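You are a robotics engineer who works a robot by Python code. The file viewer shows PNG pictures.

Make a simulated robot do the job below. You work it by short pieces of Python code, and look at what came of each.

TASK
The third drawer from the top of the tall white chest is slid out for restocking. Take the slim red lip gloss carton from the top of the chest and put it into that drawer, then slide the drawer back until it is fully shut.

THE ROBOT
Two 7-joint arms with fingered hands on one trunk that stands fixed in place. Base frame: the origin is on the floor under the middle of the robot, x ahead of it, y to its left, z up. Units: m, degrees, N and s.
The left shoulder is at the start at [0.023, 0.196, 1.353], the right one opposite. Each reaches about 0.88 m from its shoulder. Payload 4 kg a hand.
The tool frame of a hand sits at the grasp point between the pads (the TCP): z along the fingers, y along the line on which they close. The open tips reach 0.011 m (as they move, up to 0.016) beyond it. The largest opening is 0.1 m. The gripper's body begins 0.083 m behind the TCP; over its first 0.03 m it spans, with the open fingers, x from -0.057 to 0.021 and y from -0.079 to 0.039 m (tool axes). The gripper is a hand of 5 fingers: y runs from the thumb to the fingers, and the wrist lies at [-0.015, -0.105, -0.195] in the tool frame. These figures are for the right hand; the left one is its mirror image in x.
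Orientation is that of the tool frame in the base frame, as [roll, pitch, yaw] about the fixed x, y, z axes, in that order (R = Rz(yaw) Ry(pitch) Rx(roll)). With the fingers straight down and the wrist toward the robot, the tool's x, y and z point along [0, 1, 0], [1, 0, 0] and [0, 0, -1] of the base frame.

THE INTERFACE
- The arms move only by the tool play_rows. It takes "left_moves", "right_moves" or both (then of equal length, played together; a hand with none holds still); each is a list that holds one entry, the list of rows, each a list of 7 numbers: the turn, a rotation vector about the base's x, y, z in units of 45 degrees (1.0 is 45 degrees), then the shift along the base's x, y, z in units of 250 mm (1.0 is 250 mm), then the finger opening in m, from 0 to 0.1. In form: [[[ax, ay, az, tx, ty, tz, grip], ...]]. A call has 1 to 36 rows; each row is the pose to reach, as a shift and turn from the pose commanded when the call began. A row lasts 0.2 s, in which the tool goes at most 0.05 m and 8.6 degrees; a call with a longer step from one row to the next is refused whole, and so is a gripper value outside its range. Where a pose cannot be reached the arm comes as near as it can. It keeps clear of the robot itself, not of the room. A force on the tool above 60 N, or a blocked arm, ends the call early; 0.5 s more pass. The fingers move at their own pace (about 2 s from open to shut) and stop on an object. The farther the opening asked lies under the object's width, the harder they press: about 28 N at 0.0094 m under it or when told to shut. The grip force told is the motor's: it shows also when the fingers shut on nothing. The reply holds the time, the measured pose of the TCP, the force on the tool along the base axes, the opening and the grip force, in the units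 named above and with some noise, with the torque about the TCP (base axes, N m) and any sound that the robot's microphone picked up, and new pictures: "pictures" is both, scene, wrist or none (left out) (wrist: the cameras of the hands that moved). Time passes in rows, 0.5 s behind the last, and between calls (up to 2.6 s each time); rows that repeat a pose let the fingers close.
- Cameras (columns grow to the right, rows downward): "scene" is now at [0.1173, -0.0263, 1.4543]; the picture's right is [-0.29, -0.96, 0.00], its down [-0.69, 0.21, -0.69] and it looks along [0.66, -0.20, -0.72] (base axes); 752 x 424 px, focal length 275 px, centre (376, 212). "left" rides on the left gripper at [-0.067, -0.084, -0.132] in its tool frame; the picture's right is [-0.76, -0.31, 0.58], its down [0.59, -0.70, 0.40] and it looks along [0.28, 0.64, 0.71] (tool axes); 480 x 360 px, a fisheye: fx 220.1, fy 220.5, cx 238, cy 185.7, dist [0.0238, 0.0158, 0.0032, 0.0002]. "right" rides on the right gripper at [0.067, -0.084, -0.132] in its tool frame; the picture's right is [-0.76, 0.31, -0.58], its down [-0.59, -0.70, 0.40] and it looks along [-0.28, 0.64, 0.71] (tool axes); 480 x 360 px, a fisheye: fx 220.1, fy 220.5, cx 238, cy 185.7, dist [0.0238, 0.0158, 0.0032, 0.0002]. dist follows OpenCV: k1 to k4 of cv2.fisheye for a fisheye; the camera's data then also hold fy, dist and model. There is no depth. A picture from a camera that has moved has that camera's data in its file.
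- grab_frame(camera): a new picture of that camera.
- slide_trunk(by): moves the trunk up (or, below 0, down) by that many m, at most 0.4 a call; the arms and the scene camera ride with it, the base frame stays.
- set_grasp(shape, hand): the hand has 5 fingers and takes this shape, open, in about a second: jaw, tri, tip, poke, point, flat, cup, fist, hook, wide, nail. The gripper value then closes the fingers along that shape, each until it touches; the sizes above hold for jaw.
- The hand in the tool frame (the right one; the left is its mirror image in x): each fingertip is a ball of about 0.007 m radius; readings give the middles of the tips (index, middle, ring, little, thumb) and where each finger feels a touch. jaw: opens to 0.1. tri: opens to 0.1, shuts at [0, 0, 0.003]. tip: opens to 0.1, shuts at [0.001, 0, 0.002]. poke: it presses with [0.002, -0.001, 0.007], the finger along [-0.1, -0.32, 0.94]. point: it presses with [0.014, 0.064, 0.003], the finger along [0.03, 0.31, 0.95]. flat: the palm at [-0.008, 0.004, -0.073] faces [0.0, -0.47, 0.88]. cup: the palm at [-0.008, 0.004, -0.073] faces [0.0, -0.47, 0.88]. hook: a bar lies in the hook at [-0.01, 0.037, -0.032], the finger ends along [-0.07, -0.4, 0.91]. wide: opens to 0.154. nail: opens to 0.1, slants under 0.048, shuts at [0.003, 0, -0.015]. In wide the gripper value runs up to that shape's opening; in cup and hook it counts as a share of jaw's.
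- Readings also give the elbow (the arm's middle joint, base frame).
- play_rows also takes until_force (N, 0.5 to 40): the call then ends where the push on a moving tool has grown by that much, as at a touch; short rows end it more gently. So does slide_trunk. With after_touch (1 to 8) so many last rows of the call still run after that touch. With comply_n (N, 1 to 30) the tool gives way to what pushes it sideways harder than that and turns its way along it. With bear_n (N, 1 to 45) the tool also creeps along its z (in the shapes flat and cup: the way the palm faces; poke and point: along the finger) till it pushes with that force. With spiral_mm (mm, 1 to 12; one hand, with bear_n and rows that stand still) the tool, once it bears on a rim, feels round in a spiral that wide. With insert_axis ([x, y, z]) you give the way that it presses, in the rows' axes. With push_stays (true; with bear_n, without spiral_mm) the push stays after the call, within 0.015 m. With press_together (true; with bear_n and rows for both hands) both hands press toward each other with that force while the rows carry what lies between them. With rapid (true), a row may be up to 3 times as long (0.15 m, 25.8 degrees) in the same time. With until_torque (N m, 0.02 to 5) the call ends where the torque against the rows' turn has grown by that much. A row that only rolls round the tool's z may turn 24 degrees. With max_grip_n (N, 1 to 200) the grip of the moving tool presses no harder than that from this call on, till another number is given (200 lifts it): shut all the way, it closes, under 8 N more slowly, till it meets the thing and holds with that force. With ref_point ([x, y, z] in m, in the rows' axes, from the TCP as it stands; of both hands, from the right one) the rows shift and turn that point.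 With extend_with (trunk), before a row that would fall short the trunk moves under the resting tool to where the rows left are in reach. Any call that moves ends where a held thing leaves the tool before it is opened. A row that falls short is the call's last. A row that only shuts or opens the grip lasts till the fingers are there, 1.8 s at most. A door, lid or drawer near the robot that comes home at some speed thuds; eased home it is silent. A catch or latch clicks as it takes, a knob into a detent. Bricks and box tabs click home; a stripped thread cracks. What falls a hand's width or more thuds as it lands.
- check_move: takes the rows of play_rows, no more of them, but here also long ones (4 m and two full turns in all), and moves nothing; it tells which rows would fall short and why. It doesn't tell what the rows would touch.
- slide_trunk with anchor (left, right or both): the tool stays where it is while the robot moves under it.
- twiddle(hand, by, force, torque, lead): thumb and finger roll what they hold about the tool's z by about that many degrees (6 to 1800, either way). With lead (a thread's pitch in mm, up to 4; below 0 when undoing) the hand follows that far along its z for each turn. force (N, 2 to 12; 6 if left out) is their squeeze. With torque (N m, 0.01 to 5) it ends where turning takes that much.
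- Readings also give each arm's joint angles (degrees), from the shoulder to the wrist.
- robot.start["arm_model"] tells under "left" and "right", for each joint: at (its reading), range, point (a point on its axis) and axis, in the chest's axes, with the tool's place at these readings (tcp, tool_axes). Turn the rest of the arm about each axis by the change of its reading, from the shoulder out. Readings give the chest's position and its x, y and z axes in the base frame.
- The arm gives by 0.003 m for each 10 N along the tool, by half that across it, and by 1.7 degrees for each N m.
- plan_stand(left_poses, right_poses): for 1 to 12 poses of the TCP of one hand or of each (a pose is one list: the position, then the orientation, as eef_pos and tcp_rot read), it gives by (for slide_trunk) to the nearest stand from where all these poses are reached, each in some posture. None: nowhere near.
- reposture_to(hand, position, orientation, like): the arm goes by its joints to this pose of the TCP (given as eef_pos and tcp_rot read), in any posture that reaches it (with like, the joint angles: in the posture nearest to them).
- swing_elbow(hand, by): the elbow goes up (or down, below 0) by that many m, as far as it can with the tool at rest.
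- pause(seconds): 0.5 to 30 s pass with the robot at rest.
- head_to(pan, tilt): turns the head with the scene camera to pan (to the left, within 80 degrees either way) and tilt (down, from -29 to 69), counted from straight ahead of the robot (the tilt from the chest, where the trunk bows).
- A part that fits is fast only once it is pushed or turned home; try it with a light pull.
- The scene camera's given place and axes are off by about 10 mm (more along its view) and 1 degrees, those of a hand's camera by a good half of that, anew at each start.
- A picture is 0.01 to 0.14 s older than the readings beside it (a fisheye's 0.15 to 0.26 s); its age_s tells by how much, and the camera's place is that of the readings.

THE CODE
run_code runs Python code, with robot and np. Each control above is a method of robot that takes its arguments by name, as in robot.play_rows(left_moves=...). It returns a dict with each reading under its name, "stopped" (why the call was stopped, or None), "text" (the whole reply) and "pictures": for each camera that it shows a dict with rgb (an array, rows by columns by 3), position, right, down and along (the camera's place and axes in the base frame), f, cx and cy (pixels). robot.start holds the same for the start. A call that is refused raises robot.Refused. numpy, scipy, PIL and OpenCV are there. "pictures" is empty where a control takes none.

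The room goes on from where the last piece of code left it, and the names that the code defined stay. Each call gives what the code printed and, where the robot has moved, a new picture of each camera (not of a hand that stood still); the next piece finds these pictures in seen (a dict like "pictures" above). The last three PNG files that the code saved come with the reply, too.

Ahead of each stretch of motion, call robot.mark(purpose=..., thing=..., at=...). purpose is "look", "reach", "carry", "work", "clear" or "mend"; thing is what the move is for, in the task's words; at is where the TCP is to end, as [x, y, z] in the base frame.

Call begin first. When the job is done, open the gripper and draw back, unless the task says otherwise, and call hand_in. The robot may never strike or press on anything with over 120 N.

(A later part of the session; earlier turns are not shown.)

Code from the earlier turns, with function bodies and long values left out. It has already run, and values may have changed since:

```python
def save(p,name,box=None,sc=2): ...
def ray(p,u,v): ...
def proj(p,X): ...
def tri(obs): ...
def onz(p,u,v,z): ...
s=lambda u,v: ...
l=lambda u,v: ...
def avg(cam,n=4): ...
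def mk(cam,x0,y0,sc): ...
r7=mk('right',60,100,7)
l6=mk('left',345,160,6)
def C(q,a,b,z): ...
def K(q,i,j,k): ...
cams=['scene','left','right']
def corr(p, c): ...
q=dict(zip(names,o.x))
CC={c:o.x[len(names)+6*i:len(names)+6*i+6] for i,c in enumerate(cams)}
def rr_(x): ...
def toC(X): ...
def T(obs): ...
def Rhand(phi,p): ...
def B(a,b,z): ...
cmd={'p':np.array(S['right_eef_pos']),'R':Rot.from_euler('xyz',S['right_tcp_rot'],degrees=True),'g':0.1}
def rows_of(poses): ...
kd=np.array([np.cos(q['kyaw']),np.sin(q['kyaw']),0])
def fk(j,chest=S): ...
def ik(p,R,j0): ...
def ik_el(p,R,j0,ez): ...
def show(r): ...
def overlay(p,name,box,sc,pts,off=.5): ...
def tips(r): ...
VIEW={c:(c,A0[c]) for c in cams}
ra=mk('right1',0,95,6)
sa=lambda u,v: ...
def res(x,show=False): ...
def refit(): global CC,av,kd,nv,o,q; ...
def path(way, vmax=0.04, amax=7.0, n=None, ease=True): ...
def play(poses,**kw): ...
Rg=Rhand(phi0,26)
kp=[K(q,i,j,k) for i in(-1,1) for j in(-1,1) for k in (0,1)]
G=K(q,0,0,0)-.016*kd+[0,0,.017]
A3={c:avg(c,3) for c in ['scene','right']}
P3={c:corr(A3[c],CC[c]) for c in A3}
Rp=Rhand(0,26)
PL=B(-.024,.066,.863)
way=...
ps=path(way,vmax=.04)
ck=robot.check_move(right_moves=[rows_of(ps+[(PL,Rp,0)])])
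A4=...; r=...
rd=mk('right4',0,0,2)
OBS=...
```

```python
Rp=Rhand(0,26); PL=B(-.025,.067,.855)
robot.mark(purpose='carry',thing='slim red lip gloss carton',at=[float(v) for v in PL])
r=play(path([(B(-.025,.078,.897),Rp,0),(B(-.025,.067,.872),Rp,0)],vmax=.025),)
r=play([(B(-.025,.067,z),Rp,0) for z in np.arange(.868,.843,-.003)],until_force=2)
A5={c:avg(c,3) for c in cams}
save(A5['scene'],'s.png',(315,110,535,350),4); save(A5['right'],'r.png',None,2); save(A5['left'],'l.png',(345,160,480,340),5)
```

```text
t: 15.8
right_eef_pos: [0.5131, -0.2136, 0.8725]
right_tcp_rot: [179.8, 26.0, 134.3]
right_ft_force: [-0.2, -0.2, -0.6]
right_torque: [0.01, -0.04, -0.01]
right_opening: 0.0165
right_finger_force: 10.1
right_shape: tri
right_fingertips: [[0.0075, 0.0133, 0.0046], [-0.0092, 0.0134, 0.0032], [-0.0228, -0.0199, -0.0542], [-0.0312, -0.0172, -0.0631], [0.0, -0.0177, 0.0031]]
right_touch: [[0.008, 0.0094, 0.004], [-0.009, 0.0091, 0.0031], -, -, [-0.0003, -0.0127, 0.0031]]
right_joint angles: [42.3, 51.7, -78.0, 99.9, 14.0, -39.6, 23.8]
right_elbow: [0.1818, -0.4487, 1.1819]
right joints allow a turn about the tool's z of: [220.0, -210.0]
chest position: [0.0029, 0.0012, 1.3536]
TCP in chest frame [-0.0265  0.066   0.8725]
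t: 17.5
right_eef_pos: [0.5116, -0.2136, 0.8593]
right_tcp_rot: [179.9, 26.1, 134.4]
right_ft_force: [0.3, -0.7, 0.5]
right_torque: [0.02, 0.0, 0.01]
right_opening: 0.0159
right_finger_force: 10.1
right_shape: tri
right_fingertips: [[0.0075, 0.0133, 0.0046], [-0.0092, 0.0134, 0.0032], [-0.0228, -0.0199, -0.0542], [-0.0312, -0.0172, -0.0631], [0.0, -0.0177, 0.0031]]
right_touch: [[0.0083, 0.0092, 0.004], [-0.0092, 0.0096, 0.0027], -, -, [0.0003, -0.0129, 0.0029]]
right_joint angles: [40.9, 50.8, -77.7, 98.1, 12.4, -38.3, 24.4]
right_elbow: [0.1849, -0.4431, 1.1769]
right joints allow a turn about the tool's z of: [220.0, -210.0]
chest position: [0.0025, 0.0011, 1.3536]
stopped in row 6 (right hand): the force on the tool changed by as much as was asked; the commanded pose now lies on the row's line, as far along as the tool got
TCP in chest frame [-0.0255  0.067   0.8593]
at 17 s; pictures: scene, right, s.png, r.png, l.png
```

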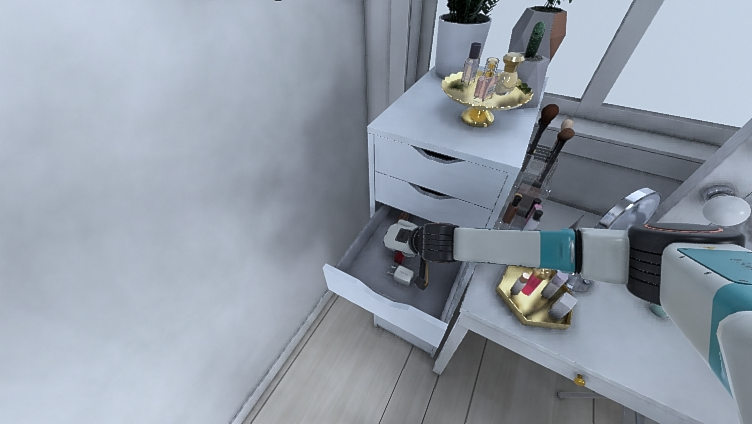

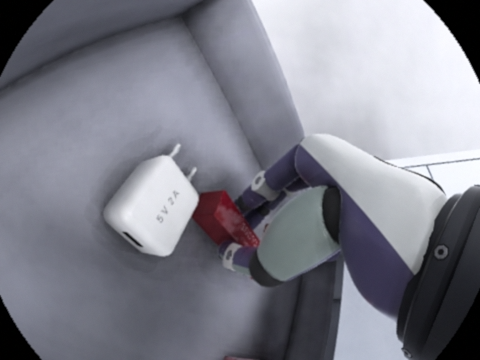

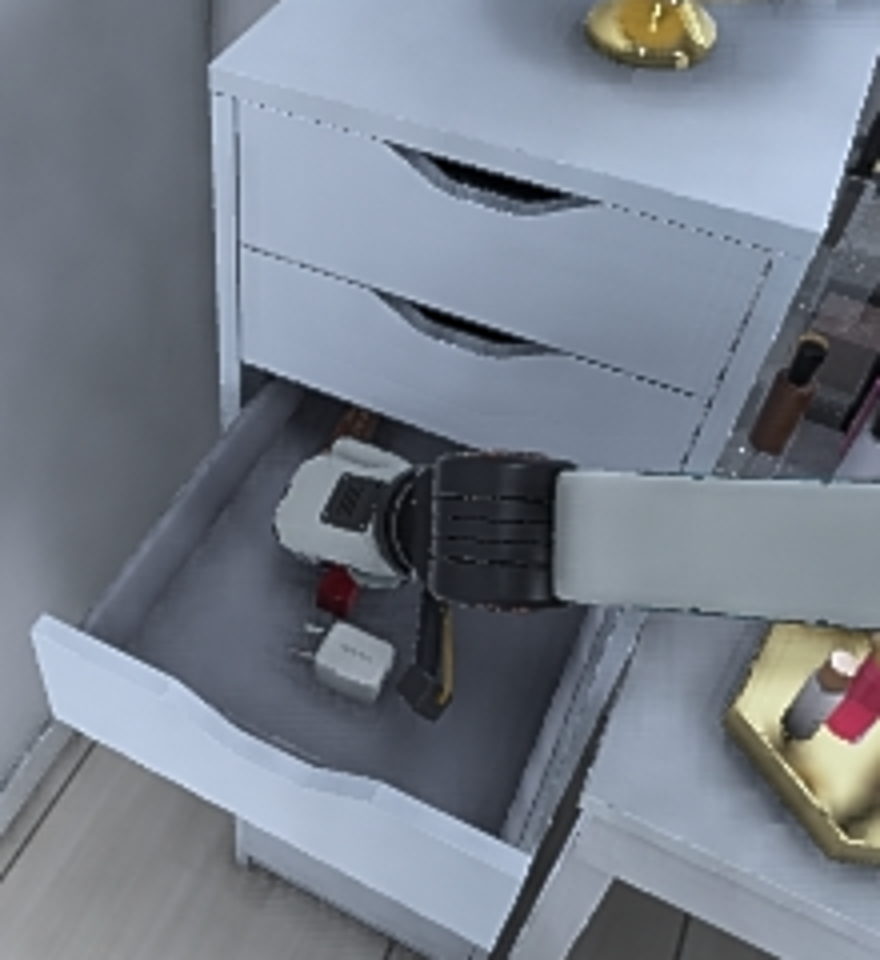

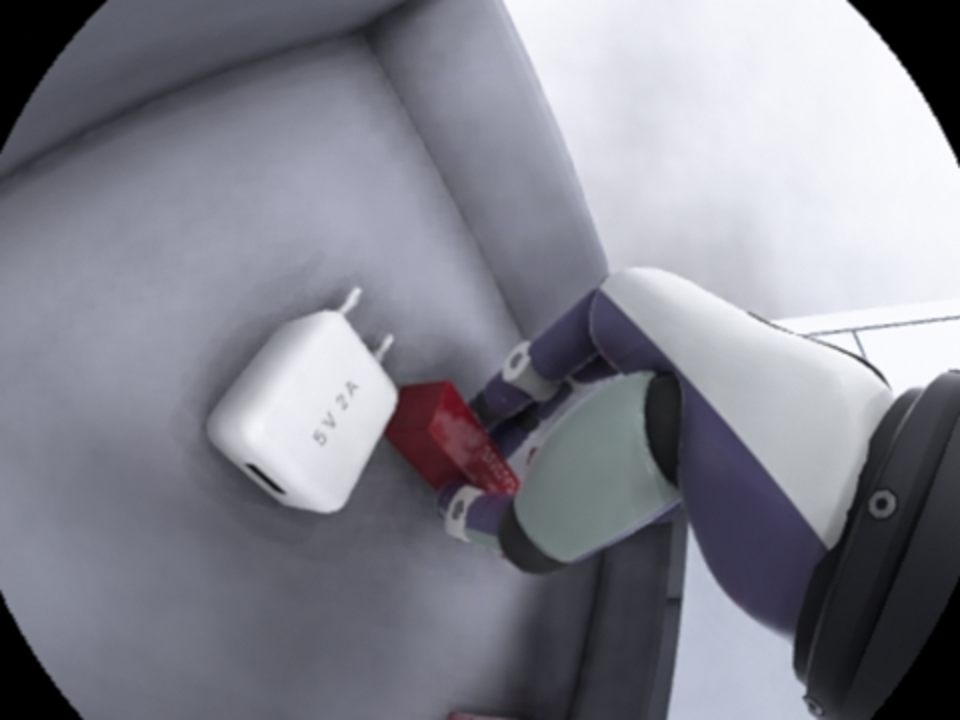

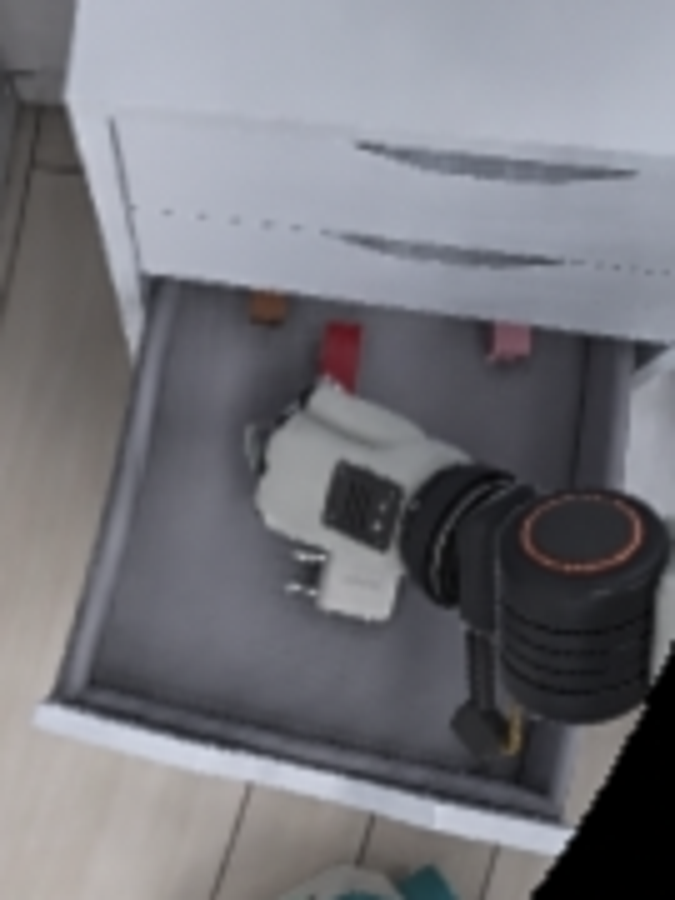

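```python
def mkway(phi,p,a=-.02):
    Rq=Rhand(phi,p)
    return [(B(-.025,.072,.905),Rp,.045),(B(-.025,.115,.965),Rhand(0,28),.035),(B(a,.21,.985),Rhand(phi*.5,38),.015),(B(a,.285,.955),Rhand(phi*.8,p-6),.004),(B(a,.29,.90),Rhand(phi,p-1),.004),(B(a,.282,.878),Rq,.004)],Rq
for phi,p in [(0,55),(10,55),(0,50)]:
    way,Rq=mkway(phi,p)
    full=way+[(B(-.02,b,.878),Rq,.004) for b in (.2,.1,.01)]
    print(phi,p,robot.check_move(right_moves=[rows_of(full)])['text'])
    j=np.array(r['right_joint angles'])
    for P_,R,g in full:
        j,e=ik(P_,R,j); _,_,pts=fk(j); print('  ',np.round(j),round(e,1),'elbow',pts[3],'wrist',pts[5],'cam',toC(P_+R.apply([.067,-.084,-.132])))
```

```text
0 55 every row is in reach
right fingertips at the last pose, as now bent (base frame): [[0.556, -0.249, 0.869], [0.563, -0.254, 0.883], [0.511, -0.249, 0.928], [0.512, -0.246, 0.939], [0.536, -0.273, 0.876]]
   [ 44.  54. -77. 106.  17. -44.  23.] 0.0 elbow [ 0.1844 -0.4572  1.1948] wrist [ 0.3822 -0.2324  1.0867] cam [0.059  0.1901 0.9943]
   [ 46.  56. -76. 120.  16. -57.  25.] 0.0 elbow [ 0.1849 -0.4635  1.2062] wrist [ 0.3478 -0.1972  1.1441] cam [0.059  0.2361 1.0501]
   [ 41.  46. -81. 133.  -3. -82.  29.] 0.0 elbow [ 0.1959 -0.4236  1.1589] wrist [ 0.2569 -0.1114  1.1478] cam [0.064  0.3441 1.0478]
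   [ 35.  33. -92. 128. -26. -97.  27.] 0.0 elbow [ 0.1943 -0.3551  1.0985] wrist [ 0.1841 -0.037   1.0941] cam [0.064  0.4286 0.991 ]
   [ 32.  29. -97. 117. -34. -94.  31.] 0.0 elbow [ 0.1828 -0.3384  1.0817] wrist [ 0.1725 -0.0251  1.0267] cam [0.064  0.4362 0.9234]
   [ 31.  29. -98. 113. -35. -91.  34.] 0.0 elbow [ 0.1799 -0.3379  1.0798] wrist [ 0.1765 -0.0293  1.002 ] cam [0.064  0.4286 0.8988]
   [ 36.  38. -95. 111. -31. -81.  36.] 0.0 elbow [ 0.1895 -0.3824  1.1144] wrist [ 0.2339 -0.0879  1.002 ] cam [0.064  0.3466 0.8988]
   [ 41.  45. -93. 105. -26. -66.  39.] 0.0 elbow [ 0.195  -0.4182  1.152 ] wrist [ 0.3038 -0.1594  1.002 ] cam [0.064  0.2466 0.8988]
   [ 46.  48. -91.  95. -23. -52.  41.] 0.0 elbow [ 0.2013 -0.433   1.1757] wrist [ 0.3667 -0.2237  1.002 ] cam [0.064  0.1566 0.8988]
10 55 every row is in reach
right fingertips at the last pose, as now bent (base frame): [[0.554, -0.247, 0.869], [0.562, -0.252, 0.883], [0.51, -0.255, 0.928], [0.51, -0.253, 0.939], [0.539, -0.275, 0.876]]
   [ 44.  54. -77. 106.  17. -44.  23.] 0.0 elbow [ 0.1844 -0.4572  1.1948] wrist [ 0.3822 -0.2324  1.0867] cam [0.059  0.1901 0.9943]
   [ 46.  56. -76. 120.  16. -57.  25.] 0.0 elbow [ 0.1849 -0.4635  1.2062] wrist [ 0.3478 -0.1972  1.1441] cam [0.059  0.2361 1.0501]
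   [ 41.  49. -81. 133.  -2. -76.  26.] 0.0 elbow [ 0.1899 -0.435   1.1677] wrist [ 0.2571 -0.1245  1.1478] cam [0.0754 0.3362 1.0478]
   [ 34.  37. -92. 131. -26. -88.  24.] 0.0 elbow [ 0.1841 -0.379   1.1081] wrist [ 0.1823 -0.061   1.0941] cam [0.0832 0.4155 0.991 ]
   [ 31.  35. -97. 120. -36. -83.  28.] 0.0 elbow [ 0.1722 -0.368   1.0931] wrist [ 0.1695 -0.0567  1.0267] cam [0.0881 0.4194 0.9234]
   [ 30.  35. -98. 116. -38. -80.  31.] 0.0 elbow [ 0.1695 -0.3668  1.0908] wrist [ 0.1733 -0.0612  1.002 ] cam [0.0882 0.4117 0.8988]
   [ 36.  43. -95. 113. -34. -69.  34.] 0.0 elbow [ 0.1778 -0.4074  1.1278] wrist [ 0.2306 -0.1198  1.002 ] cam [0.0882 0.3297 0.8988]
   [ 41.  50. -93. 106. -30. -55.  38.] 0.0 elbow [ 0.1826 -0.4379  1.165 ] wrist [ 0.3006 -0.1913  1.002 ] cam [0.0882 0.2297 0.8988]
   [ 45.  52. -91.  95. -29. -40.  41.] 0.0 elbow [ 0.1891 -0.4485  1.1857] wrist [ 0.3635 -0.2557  1.002 ] cam [0.0882 0.1397 0.8988]
0 50 every row is in reach
right fingertips at the last pose, as now bent (base frame): [[0.555, -0.248, 0.869], [0.563, -0.255, 0.883], [0.515, -0.252, 0.931], [0.515, -0.25, 0.942], [0.536, -0.273, 0.876]]
   [ 44.  54. -77. 106.  17. -44.  23.] 0.0 elbow [ 0.1844 -0.4572  1.1948] wrist [ 0.3822 -0.2324  1.0867] cam [0.059  0.1901 0.9943]
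   [ 46.  56. -76. 120.  16. -57.  25.] 0.0 elbow [ 0.1849 -0.4635  1.2062] wrist [ 0.3478 -0.1972  1.1441] cam [0.059  0.2361 1.0501]
   [ 41.  46. -81. 133.  -3. -82.  29.] 0.0 elbow [ 0.1959 -0.4236  1.1589] wrist [ 0.2569 -0.1114  1.1478] cam [0.064  0.3441 1.0478]
   [ 35.  34. -90. 130. -21. -94.  29.] 0.0 elbow [ 0.1935 -0.3643  1.104 ] wrist [ 0.1929 -0.046   1.1056] cam [0.064  0.4249 1.0034]
   [ 32.  31. -95. 119. -30. -91.  33.] 0.0 elbow [ 0.1818 -0.3481  1.0865] wrist [ 0.1806 -0.0334  1.0392] cam [0.064  0.4336 0.936 ]
   [ 31.  31. -96. 115. -31. -88.  35.] 0.0 elbow [ 0.1788 -0.3479  1.0846] wrist [ 0.1845 -0.0374  1.0147] cam [0.064  0.4262 0.9115]
   [ 36.  40. -93. 113. -26. -77.  37.] 0.0 elbow [ 0.1871 -0.3914  1.12  ] wrist [ 0.2418 -0.096   1.0147] cam [0.064  0.3442 0.9115]
   [ 41.  47. -90. 106. -21. -62.  38.] 0.0 elbow [ 0.1919 -0.4255  1.1576] wrist [ 0.3118 -0.1675  1.0147] cam [0.064  0.2442 0.9115]
   [ 46.  50. -89.  96. -18. -48.  39.] 0.0 elbow [ 0.1986 -0.4386  1.1808] wrist [ 0.3747 -0.2319  1.0147] cam [0.064  0.1542 0.9115]
at 17 s; pictures: scene
```

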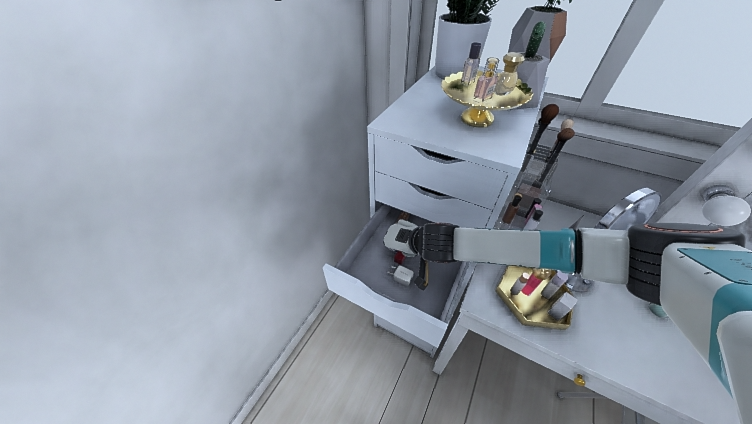

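```python
robot.mark(purpose='clear',thing='slim red lip gloss carton',at=[float(v) for v in B(-.025,.115,.965)])
r=play([(cmd['p'],cmd['R'],.042)])
way,Rq=mkway(0,52)
way[0]=(way[0][0],way[0][1],.042)
robot.mark(purpose='reach',thing='third drawer',at=[float(v) for v in way[-1][0]])
ps=path(way,vmax=.04)
for p,R,g in ps: print(toC(p),toC(p+R.apply([.067,-.084,-.132])),round(g,3))
r=play(ps)
A6={c:avg(c,3) for c in cams}
save(A6['scene'],'s.png',(290,110,535,400),3.5); save(A6['left'],'l.png',(345,160,480,360),5)
```

```text
t: 19.4
right_eef_pos: [0.512, -0.2135, 0.8588]
right_tcp_rot: [179.9, 26.1, 134.4]
right_ft_force: [0.6, 0.9, -0.4]
right_mean force: [0.03, -0.04, 0.54]
right_torque: [0.03, 0.01, 0.0]
right_opening: 0.0412
right_finger_force: 0.0
right_shape: tri
right_fingertips: [[0.0076, 0.0278, 0.0041], [-0.0093, 0.0281, 0.0037], [-0.0238, -0.0164, -0.0415], [-0.0329, -0.0158, -0.0489], [0.0002, -0.0297, 0.0032]]
right_joint angles: [40.9, 50.8, -77.7, 98.0, 12.4, -38.2, 24.3]
right_elbow: [0.1831, -0.4413, 1.1733]
right joints allow a turn about the tool's z of: [220.0, -210.0]
chest position: [0.0028, 0.0011, 1.3536]
TCP in chest frame [-0.0258  0.0668  0.8588]
[-0.0254  0.0678  0.8762] [0.0587 0.1859 0.9654] 0.042
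[-0.0251  0.0705  0.897 ] [0.0589 0.1886 0.9863] 0.042
[-0.0249  0.0772  0.9207] [0.0591 0.1955 1.0097] 0.041
[-0.025   0.094   0.9474] [0.059  0.2134 1.0348] 0.039
[-0.025   0.1167  0.9658] [0.059  0.238  1.0506] 0.035
[-0.0235  0.1457  0.9757] [0.0605 0.2707 1.055 ] 0.029
[-0.0213  0.1807  0.9828] [0.0627 0.3109 1.0532] 0.021
[-0.0199  0.2146  0.9849] [0.0641 0.3492 1.0465] 0.014
[-0.0197  0.2521  0.9769] [0.0643 0.3899 1.0307] 0.008
[-0.02    0.2804  0.9619] [0.064  0.4209 1.0083] 0.004
[-0.02    0.2873  0.9424] [0.064  0.4299 0.9819] 0.004
[-0.02    0.2896  0.9147] [0.064  0.4338 0.9482] 0.004
[-0.02    0.2889  0.8931] [0.064  0.4339 0.9232] 0.004
[-0.02   0.282  0.878] [0.064  0.4273 0.9065] 0.004
t: 22.6
right_eef_pos: [0.3564, -0.0631, 0.8774]
right_tcp_rot: [179.9, 52.0, 134.1]
right_ft_force: [-0.1, 0.6, -0.1]
right_torque: [0.04, -0.04, 0.0]
right_opening: 0.0049
right_finger_force: 0.1
right_shape: tri
right_fingertips: [[0.0084, 0.0102, 0.0025], [-0.0092, 0.0084, 0.0047], [-0.0238, -0.0164, -0.0415], [-0.0332, -0.0156, -0.048], [-0.0003, -0.0097, 0.0026]]
right_joint angles: [31.0, 30.1, -96.7, 114.0, -33.2, -89.8, 34.6]
right_elbow: [0.1787, -0.3432, 1.0821]
right joints allow a turn about the tool's z of: [110.0, -210.0]
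chest position: [0.0028, 0.0011, 1.3531]
TCP in chest frame [-0.0197  0.2831  0.8774]
at 23 s; pictures: scene, right, s.png, l.png
```

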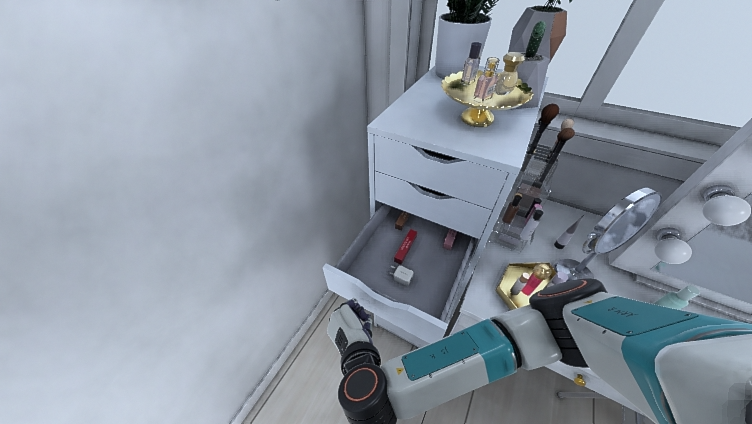

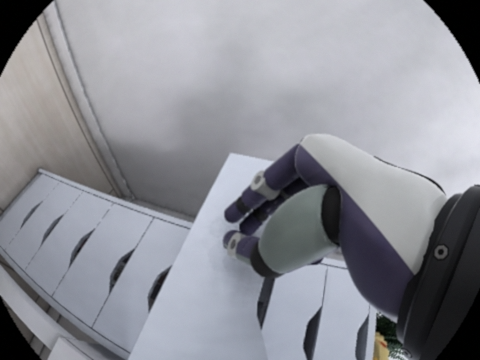

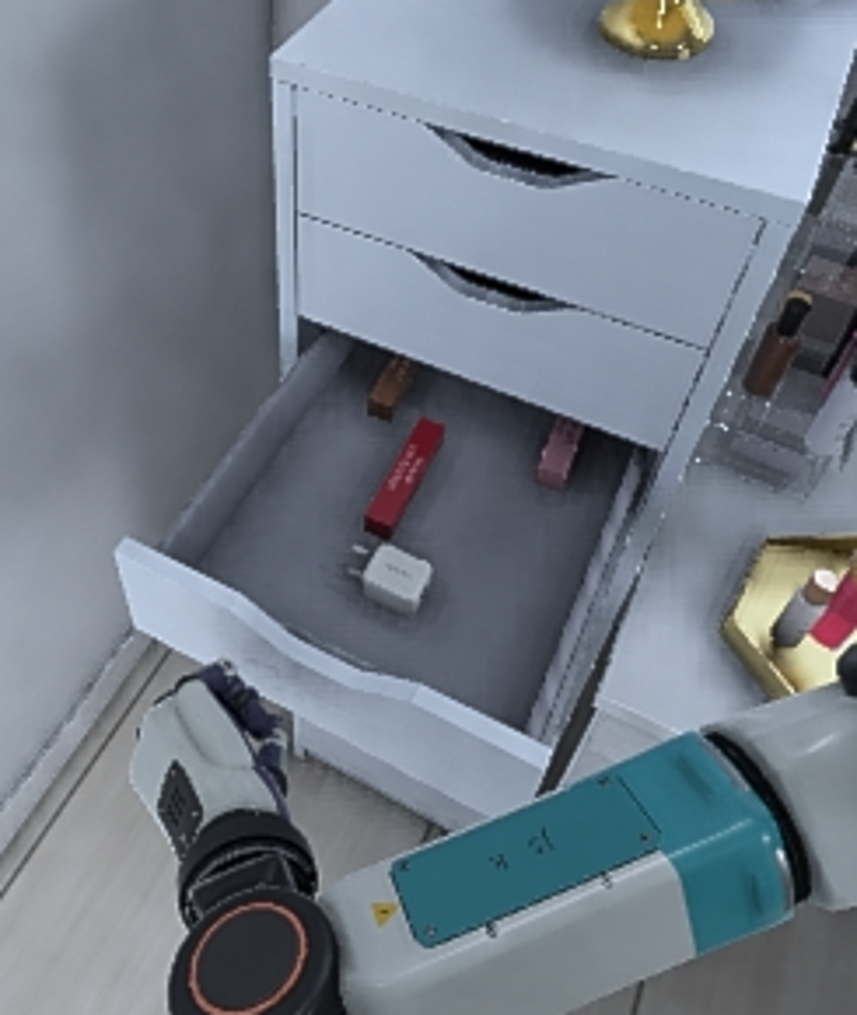

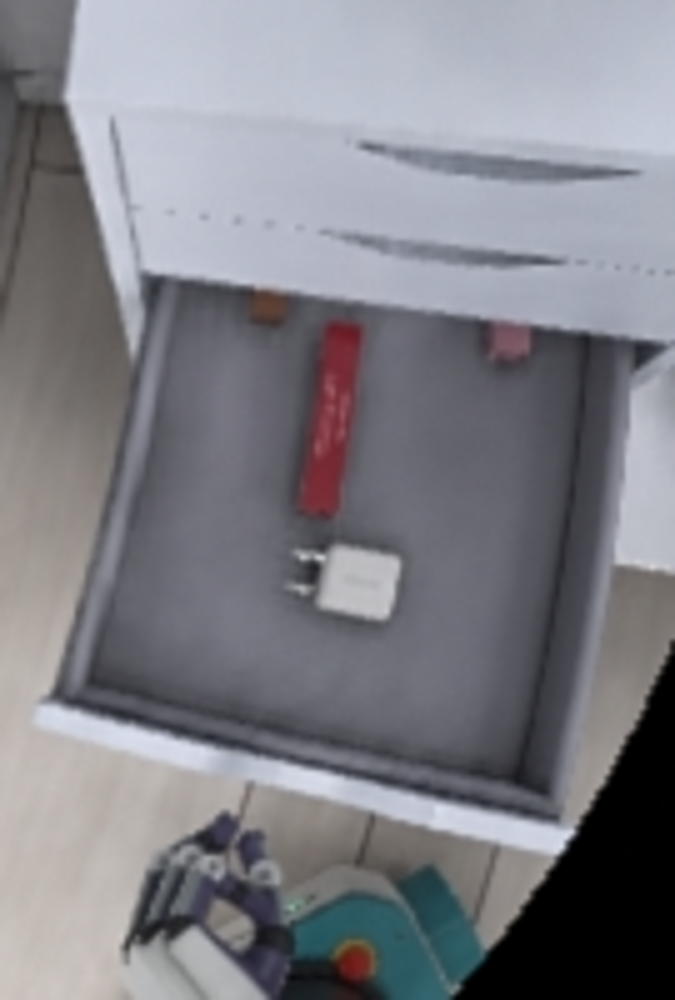

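```python
robot.mark(purpose='work',thing='third drawer',at=[float(v) for v in B(-.02,.017,.878)])
st=np.array([6,7,7,8,10,13,16,18,19,19,19,19,18,16,14,11,9,6.]); st*= (.282-.046)/st.sum()
bs=.282-np.cumsum(st)
r=play([(B(-.02,b,.878),Rq,.004) for b in bs])
A7={c:avg(c,3) for c in cams}
save(A7['scene'],'s.png',(340,110,535,330),4.5); save(A7['left'],'l.png',(345,160,480,300),6)
```

```text
t: 26.6
right_eef_pos: [0.5223, -0.2317, 0.8783]
right_tcp_rot: [179.7, 51.7, 134.1]
right_ft_force: [-0.9, 2.4, -0.8]
right_torque: [0.03, -0.02, -0.03]
right_opening: 0.0049
right_finger_force: 0.2
right_shape: tri
right_fingertips: [[0.0084, 0.0102, 0.0025], [-0.0092, 0.0084, 0.0047], [-0.023, -0.0166, -0.0399], [-0.0332, -0.0156, -0.048], [-0.0003, -0.0097, 0.0026]]
right_touch: [-, [-0.0128, 0.0096, 0.0124], -, -, -]
right_joint angles: [43.8, 48.3, -89.8, 100.2, -20.9, -55.5, 39.0]
right_elbow: [0.1952, -0.4319, 1.1706]
right joints allow a turn about the tool's z of: [190.0, -230.0]
chest position: [0.0026, 0.0014, 1.3539]
TCP in chest frame [-0.0205  0.0466  0.8783]
at 27 s; pictures: scene, right, s.png, l.png
```

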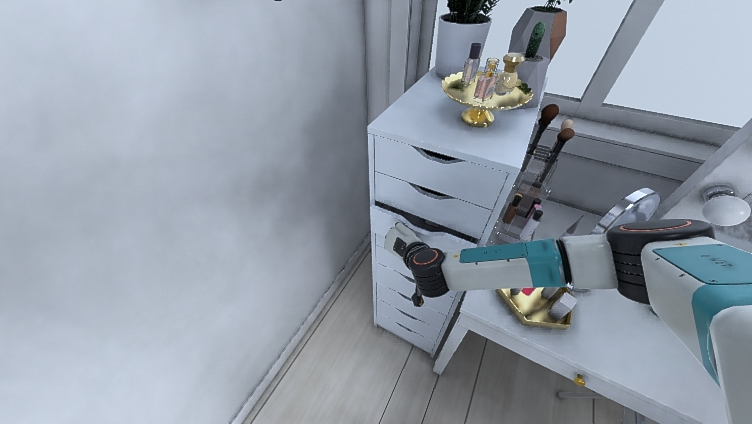

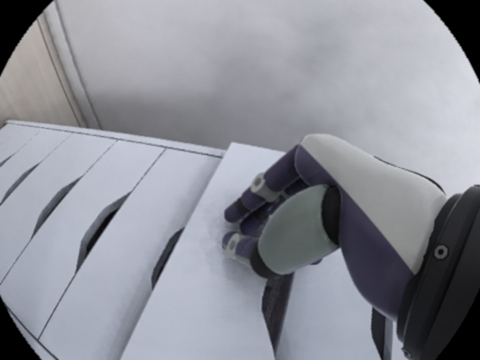

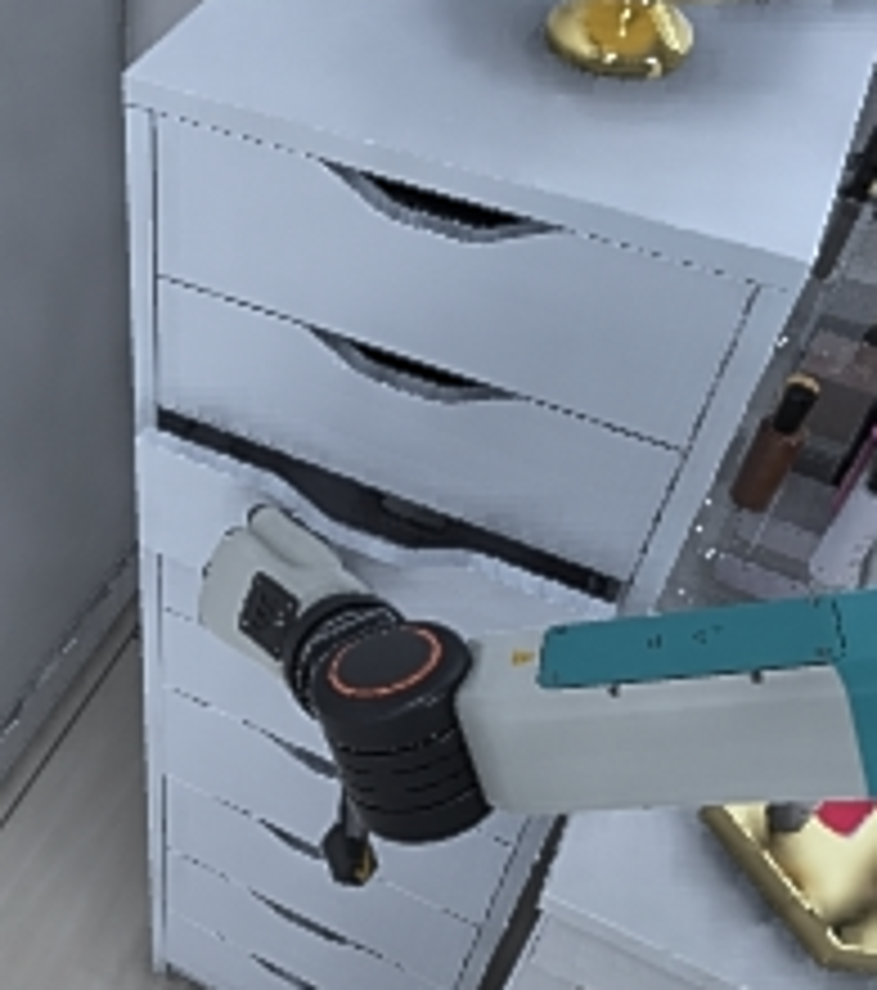

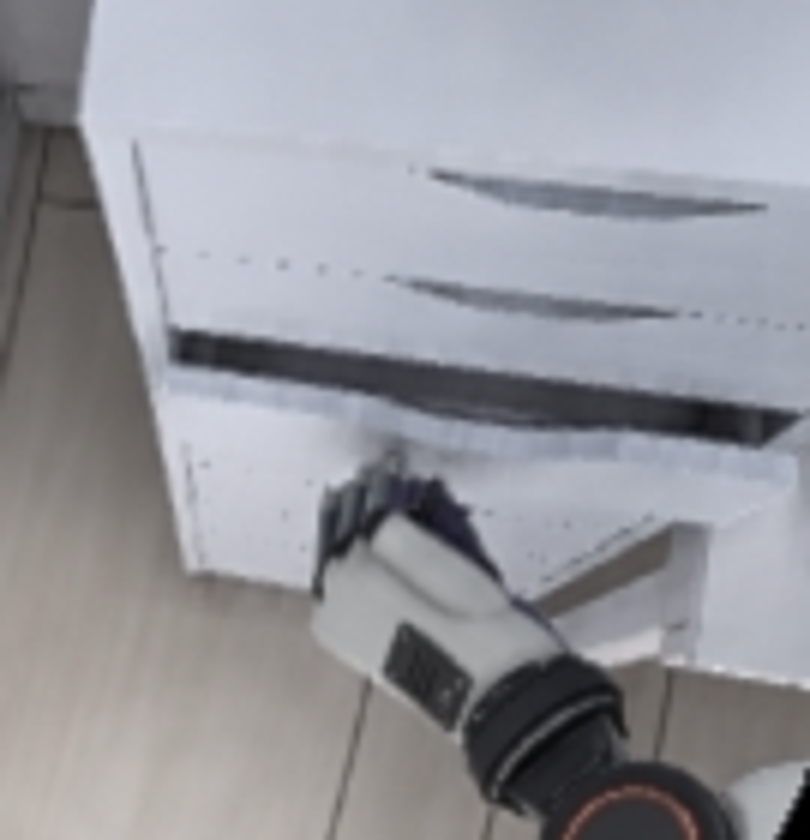

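```python
bs=list(np.arange(.041,.025,-.005))+list(np.arange(.023,.003,-.003))
r=play([(B(-.02,b,.878),Rq,.004) for b in bs],until_force=9)
A8={c:avg(c,3) for c in cams}
save(A8['scene'],'s.png',(340,110,535,330),4.5); save(A8['left'],'l.png',(345,160,480,300),6); save(A8['right'],'r.png',(100,100,400,360),3.5)
```

```text
t: 29.4
right_eef_pos: [0.5436, -0.254, 0.8775]
right_tcp_rot: [179.5, 51.7, 134.4]
right_ft_force: [-3.9, 3.1, -0.8]
right_torque: [-0.05, -0.03, 0.0]
right_opening: 0.0049
right_finger_force: 0.0
right_shape: tri
right_fingertips: [[0.0084, 0.0102, 0.0025], [-0.0088, 0.0079, 0.0035], [-0.023, -0.0166, -0.0399], [-0.0332, -0.0156, -0.048], [-0.0003, -0.0097, 0.0026]]
right_touch: [-, [-0.0129, 0.0092, 0.0127], -, -, -]
right_joint angles: [46.2, 49.4, -90.5, 96.3, -20.0, -49.9, 40.2]
right_elbow: [0.1988, -0.4377, 1.1827]
right joints allow a turn about the tool's z of: [180.0, -230.0]
chest position: [0.0021, -0.0005, 1.3529]
heard: thud
stopped in row 11 (right hand): the force on the tool changed by as much as was asked; the commanded pose now lies on the row's line, as far along as the tool got
TCP in chest frame [-0.0201  0.0158  0.8775]
at 29 s; pictures: scene, right, s.png, l.png, r.png
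```

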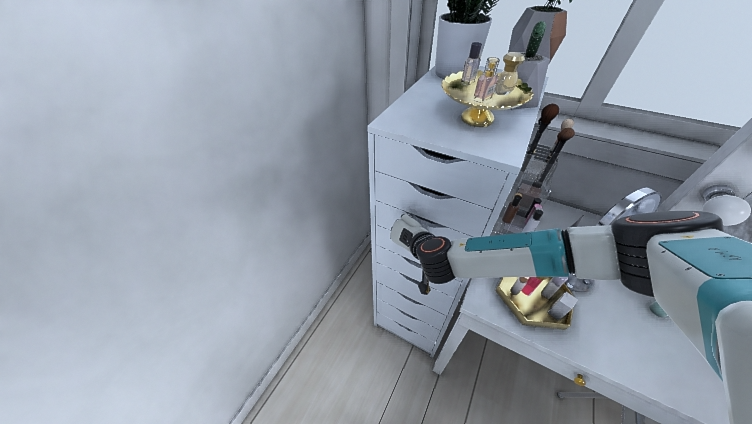

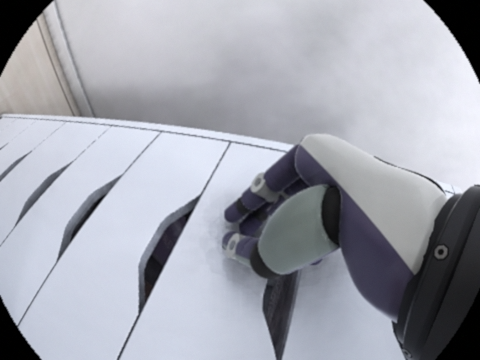

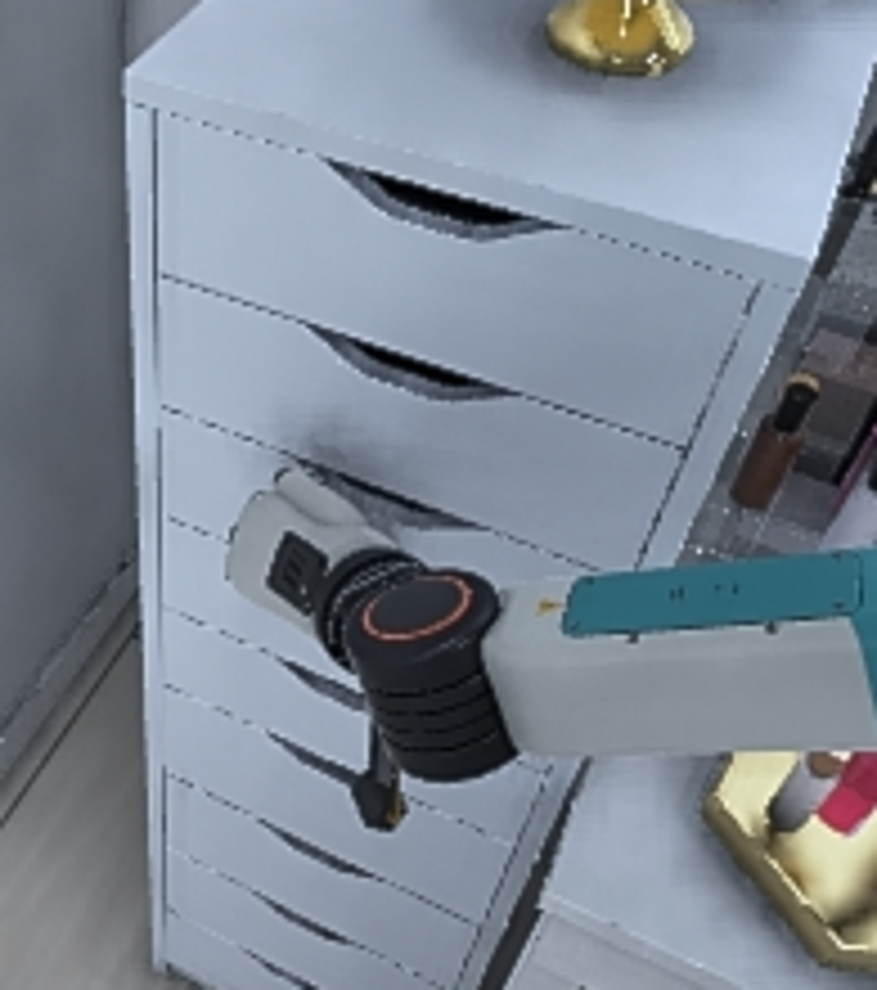

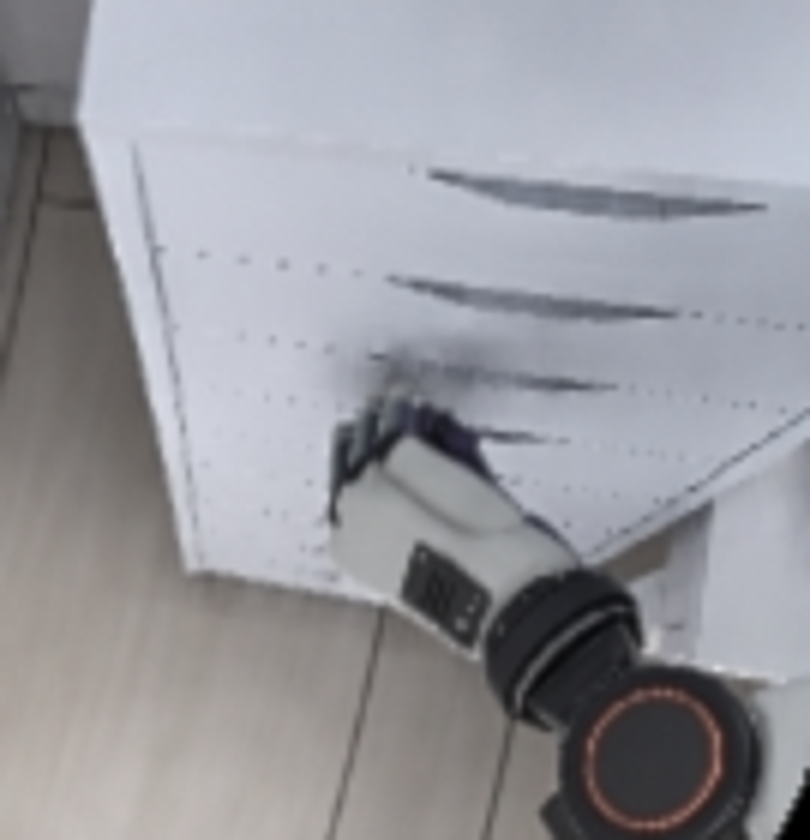

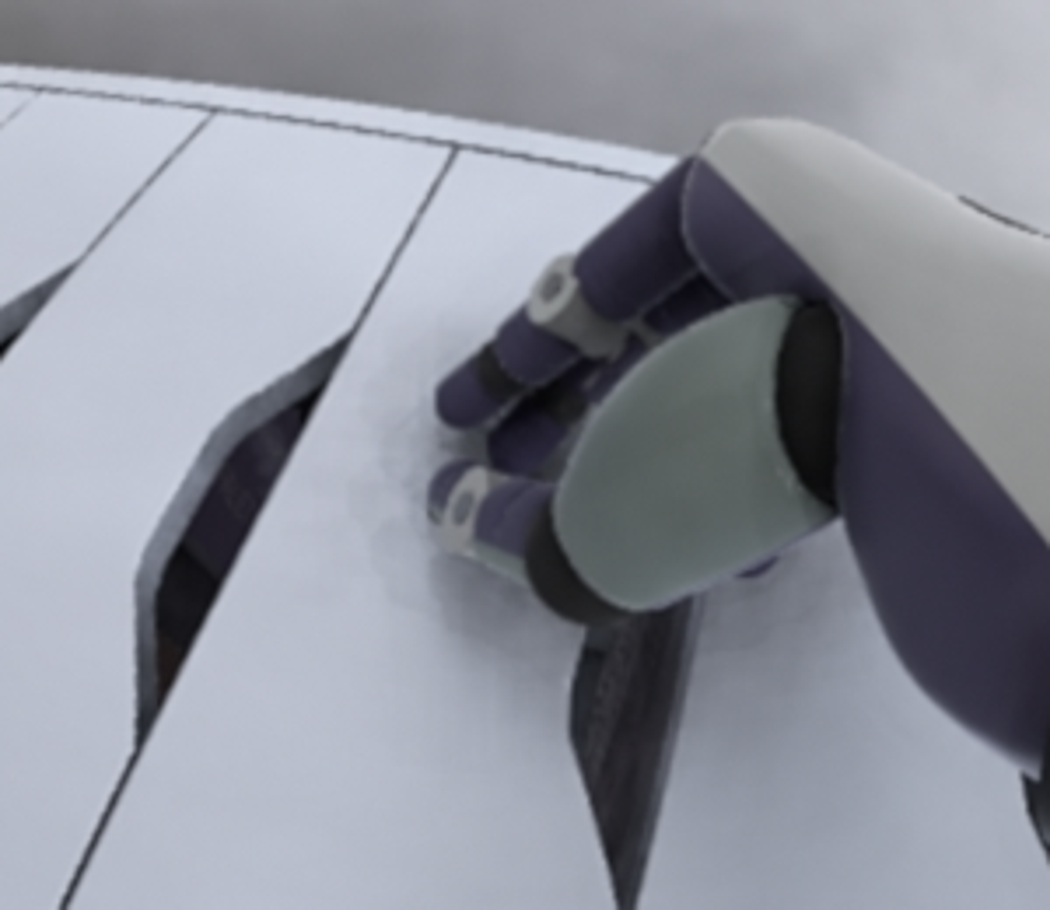

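```python
END=B(.0,.17,.93)
robot.mark(purpose='clear',thing='third drawer',at=[float(v) for v in END])
r=play(path([(B(-.02,.06,.885),Rq,.015),(END,Rq,.1)],n=9))
A9={c:avg(c,3) for c in cams}
save(A9['scene'],'s.png',(350,0,600,330),3.6); save(A9['left'],'l.png',(345,20,480,300),4); save(A9['right'],'r.png',None,2.2)
```

```text
t: 31.7
right_eef_pos: [0.4238, -0.1593, 0.9318]
right_tcp_rot: [-179.1, 52.2, 134.4]
right_ft_force: [0.8, 0.4, 0.3]
right_torque: [-0.02, -0.02, 0.0]
right_opening: 0.0539
right_finger_force: 0.0
right_shape: tri
right_fingertips: [[0.0086, 0.0328, 0.004], [-0.0097, 0.0325, 0.004], [-0.023, -0.0166, -0.0399], [-0.0332, -0.0156, -0.048], [-0.0001, -0.0345, 0.0027]]
right_joint angles: [40.2, 46.8, -92.0, 122.3, -22.4, -79.6, 32.8]
right_elbow: [0.1874, -0.4266, 1.151]
right joints allow a turn about the tool's z of: [150.0, -220.0]
chest position: [0.0035, -0.001, 1.3527]
TCP in chest frame [-0.0007  0.1672  0.9318]
at 32 s; pictures: scene, right, s.png, l.png, r.png
```

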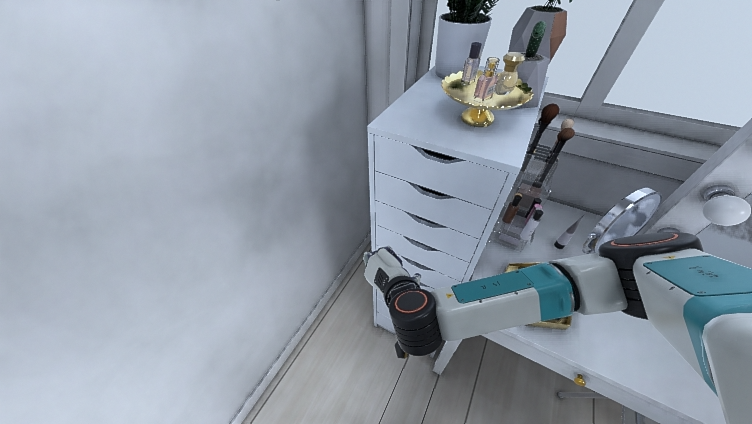

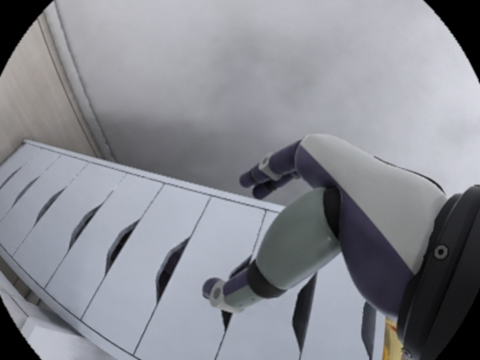

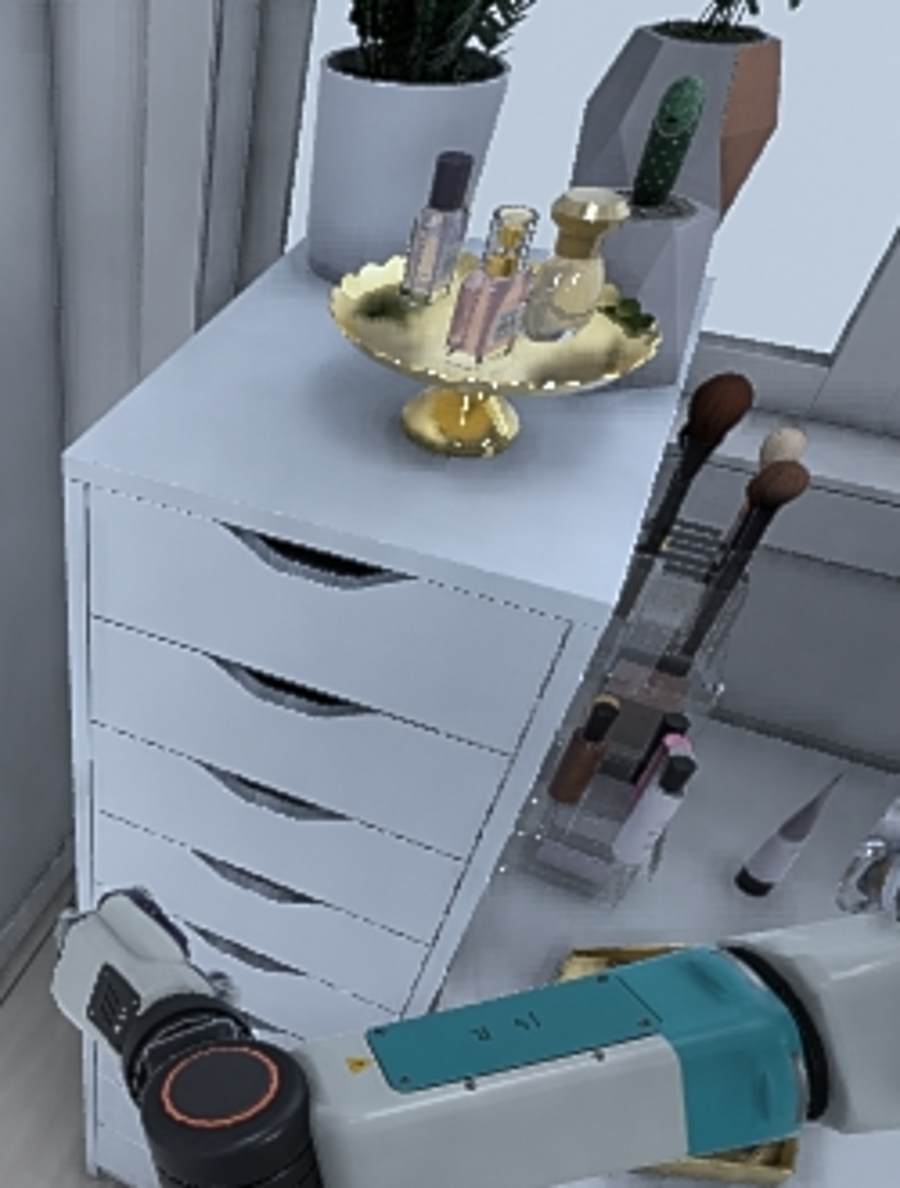

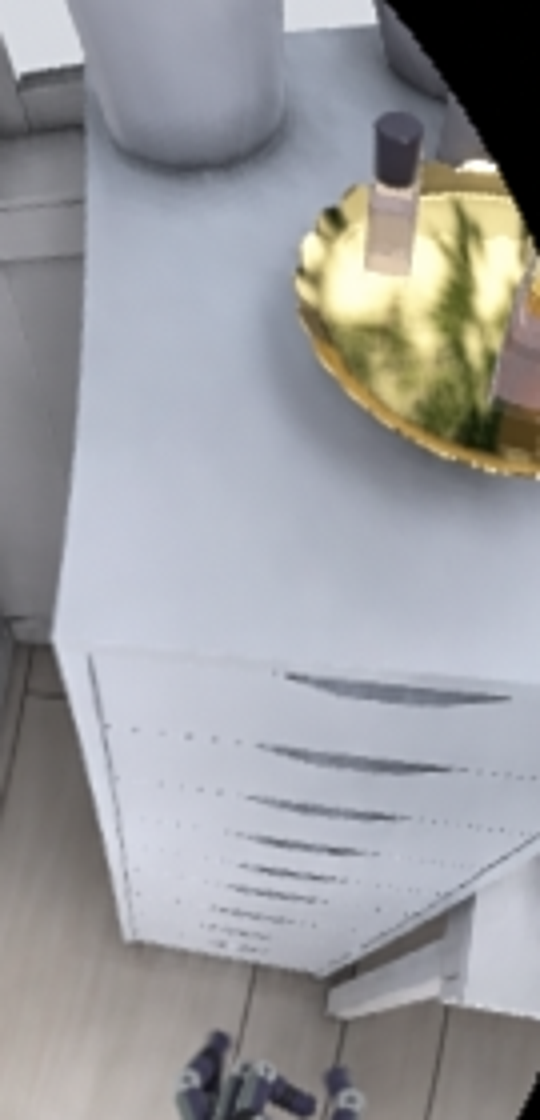

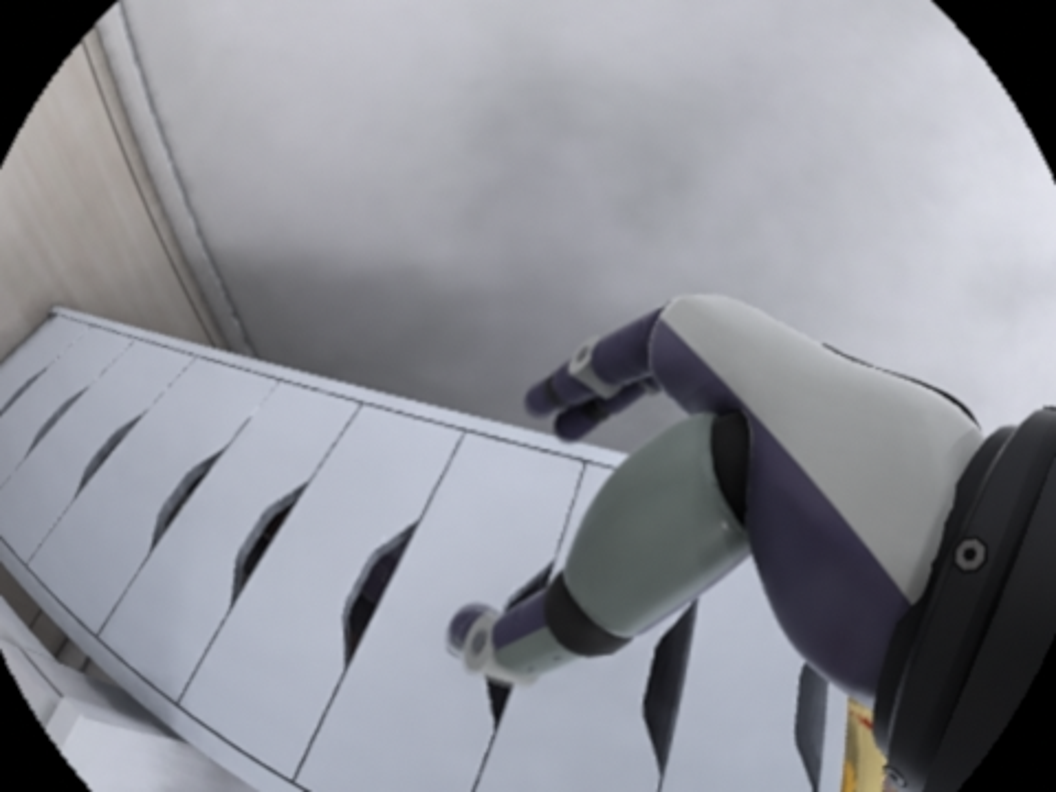

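Request:
hand_in()

```text
Handed in.
```

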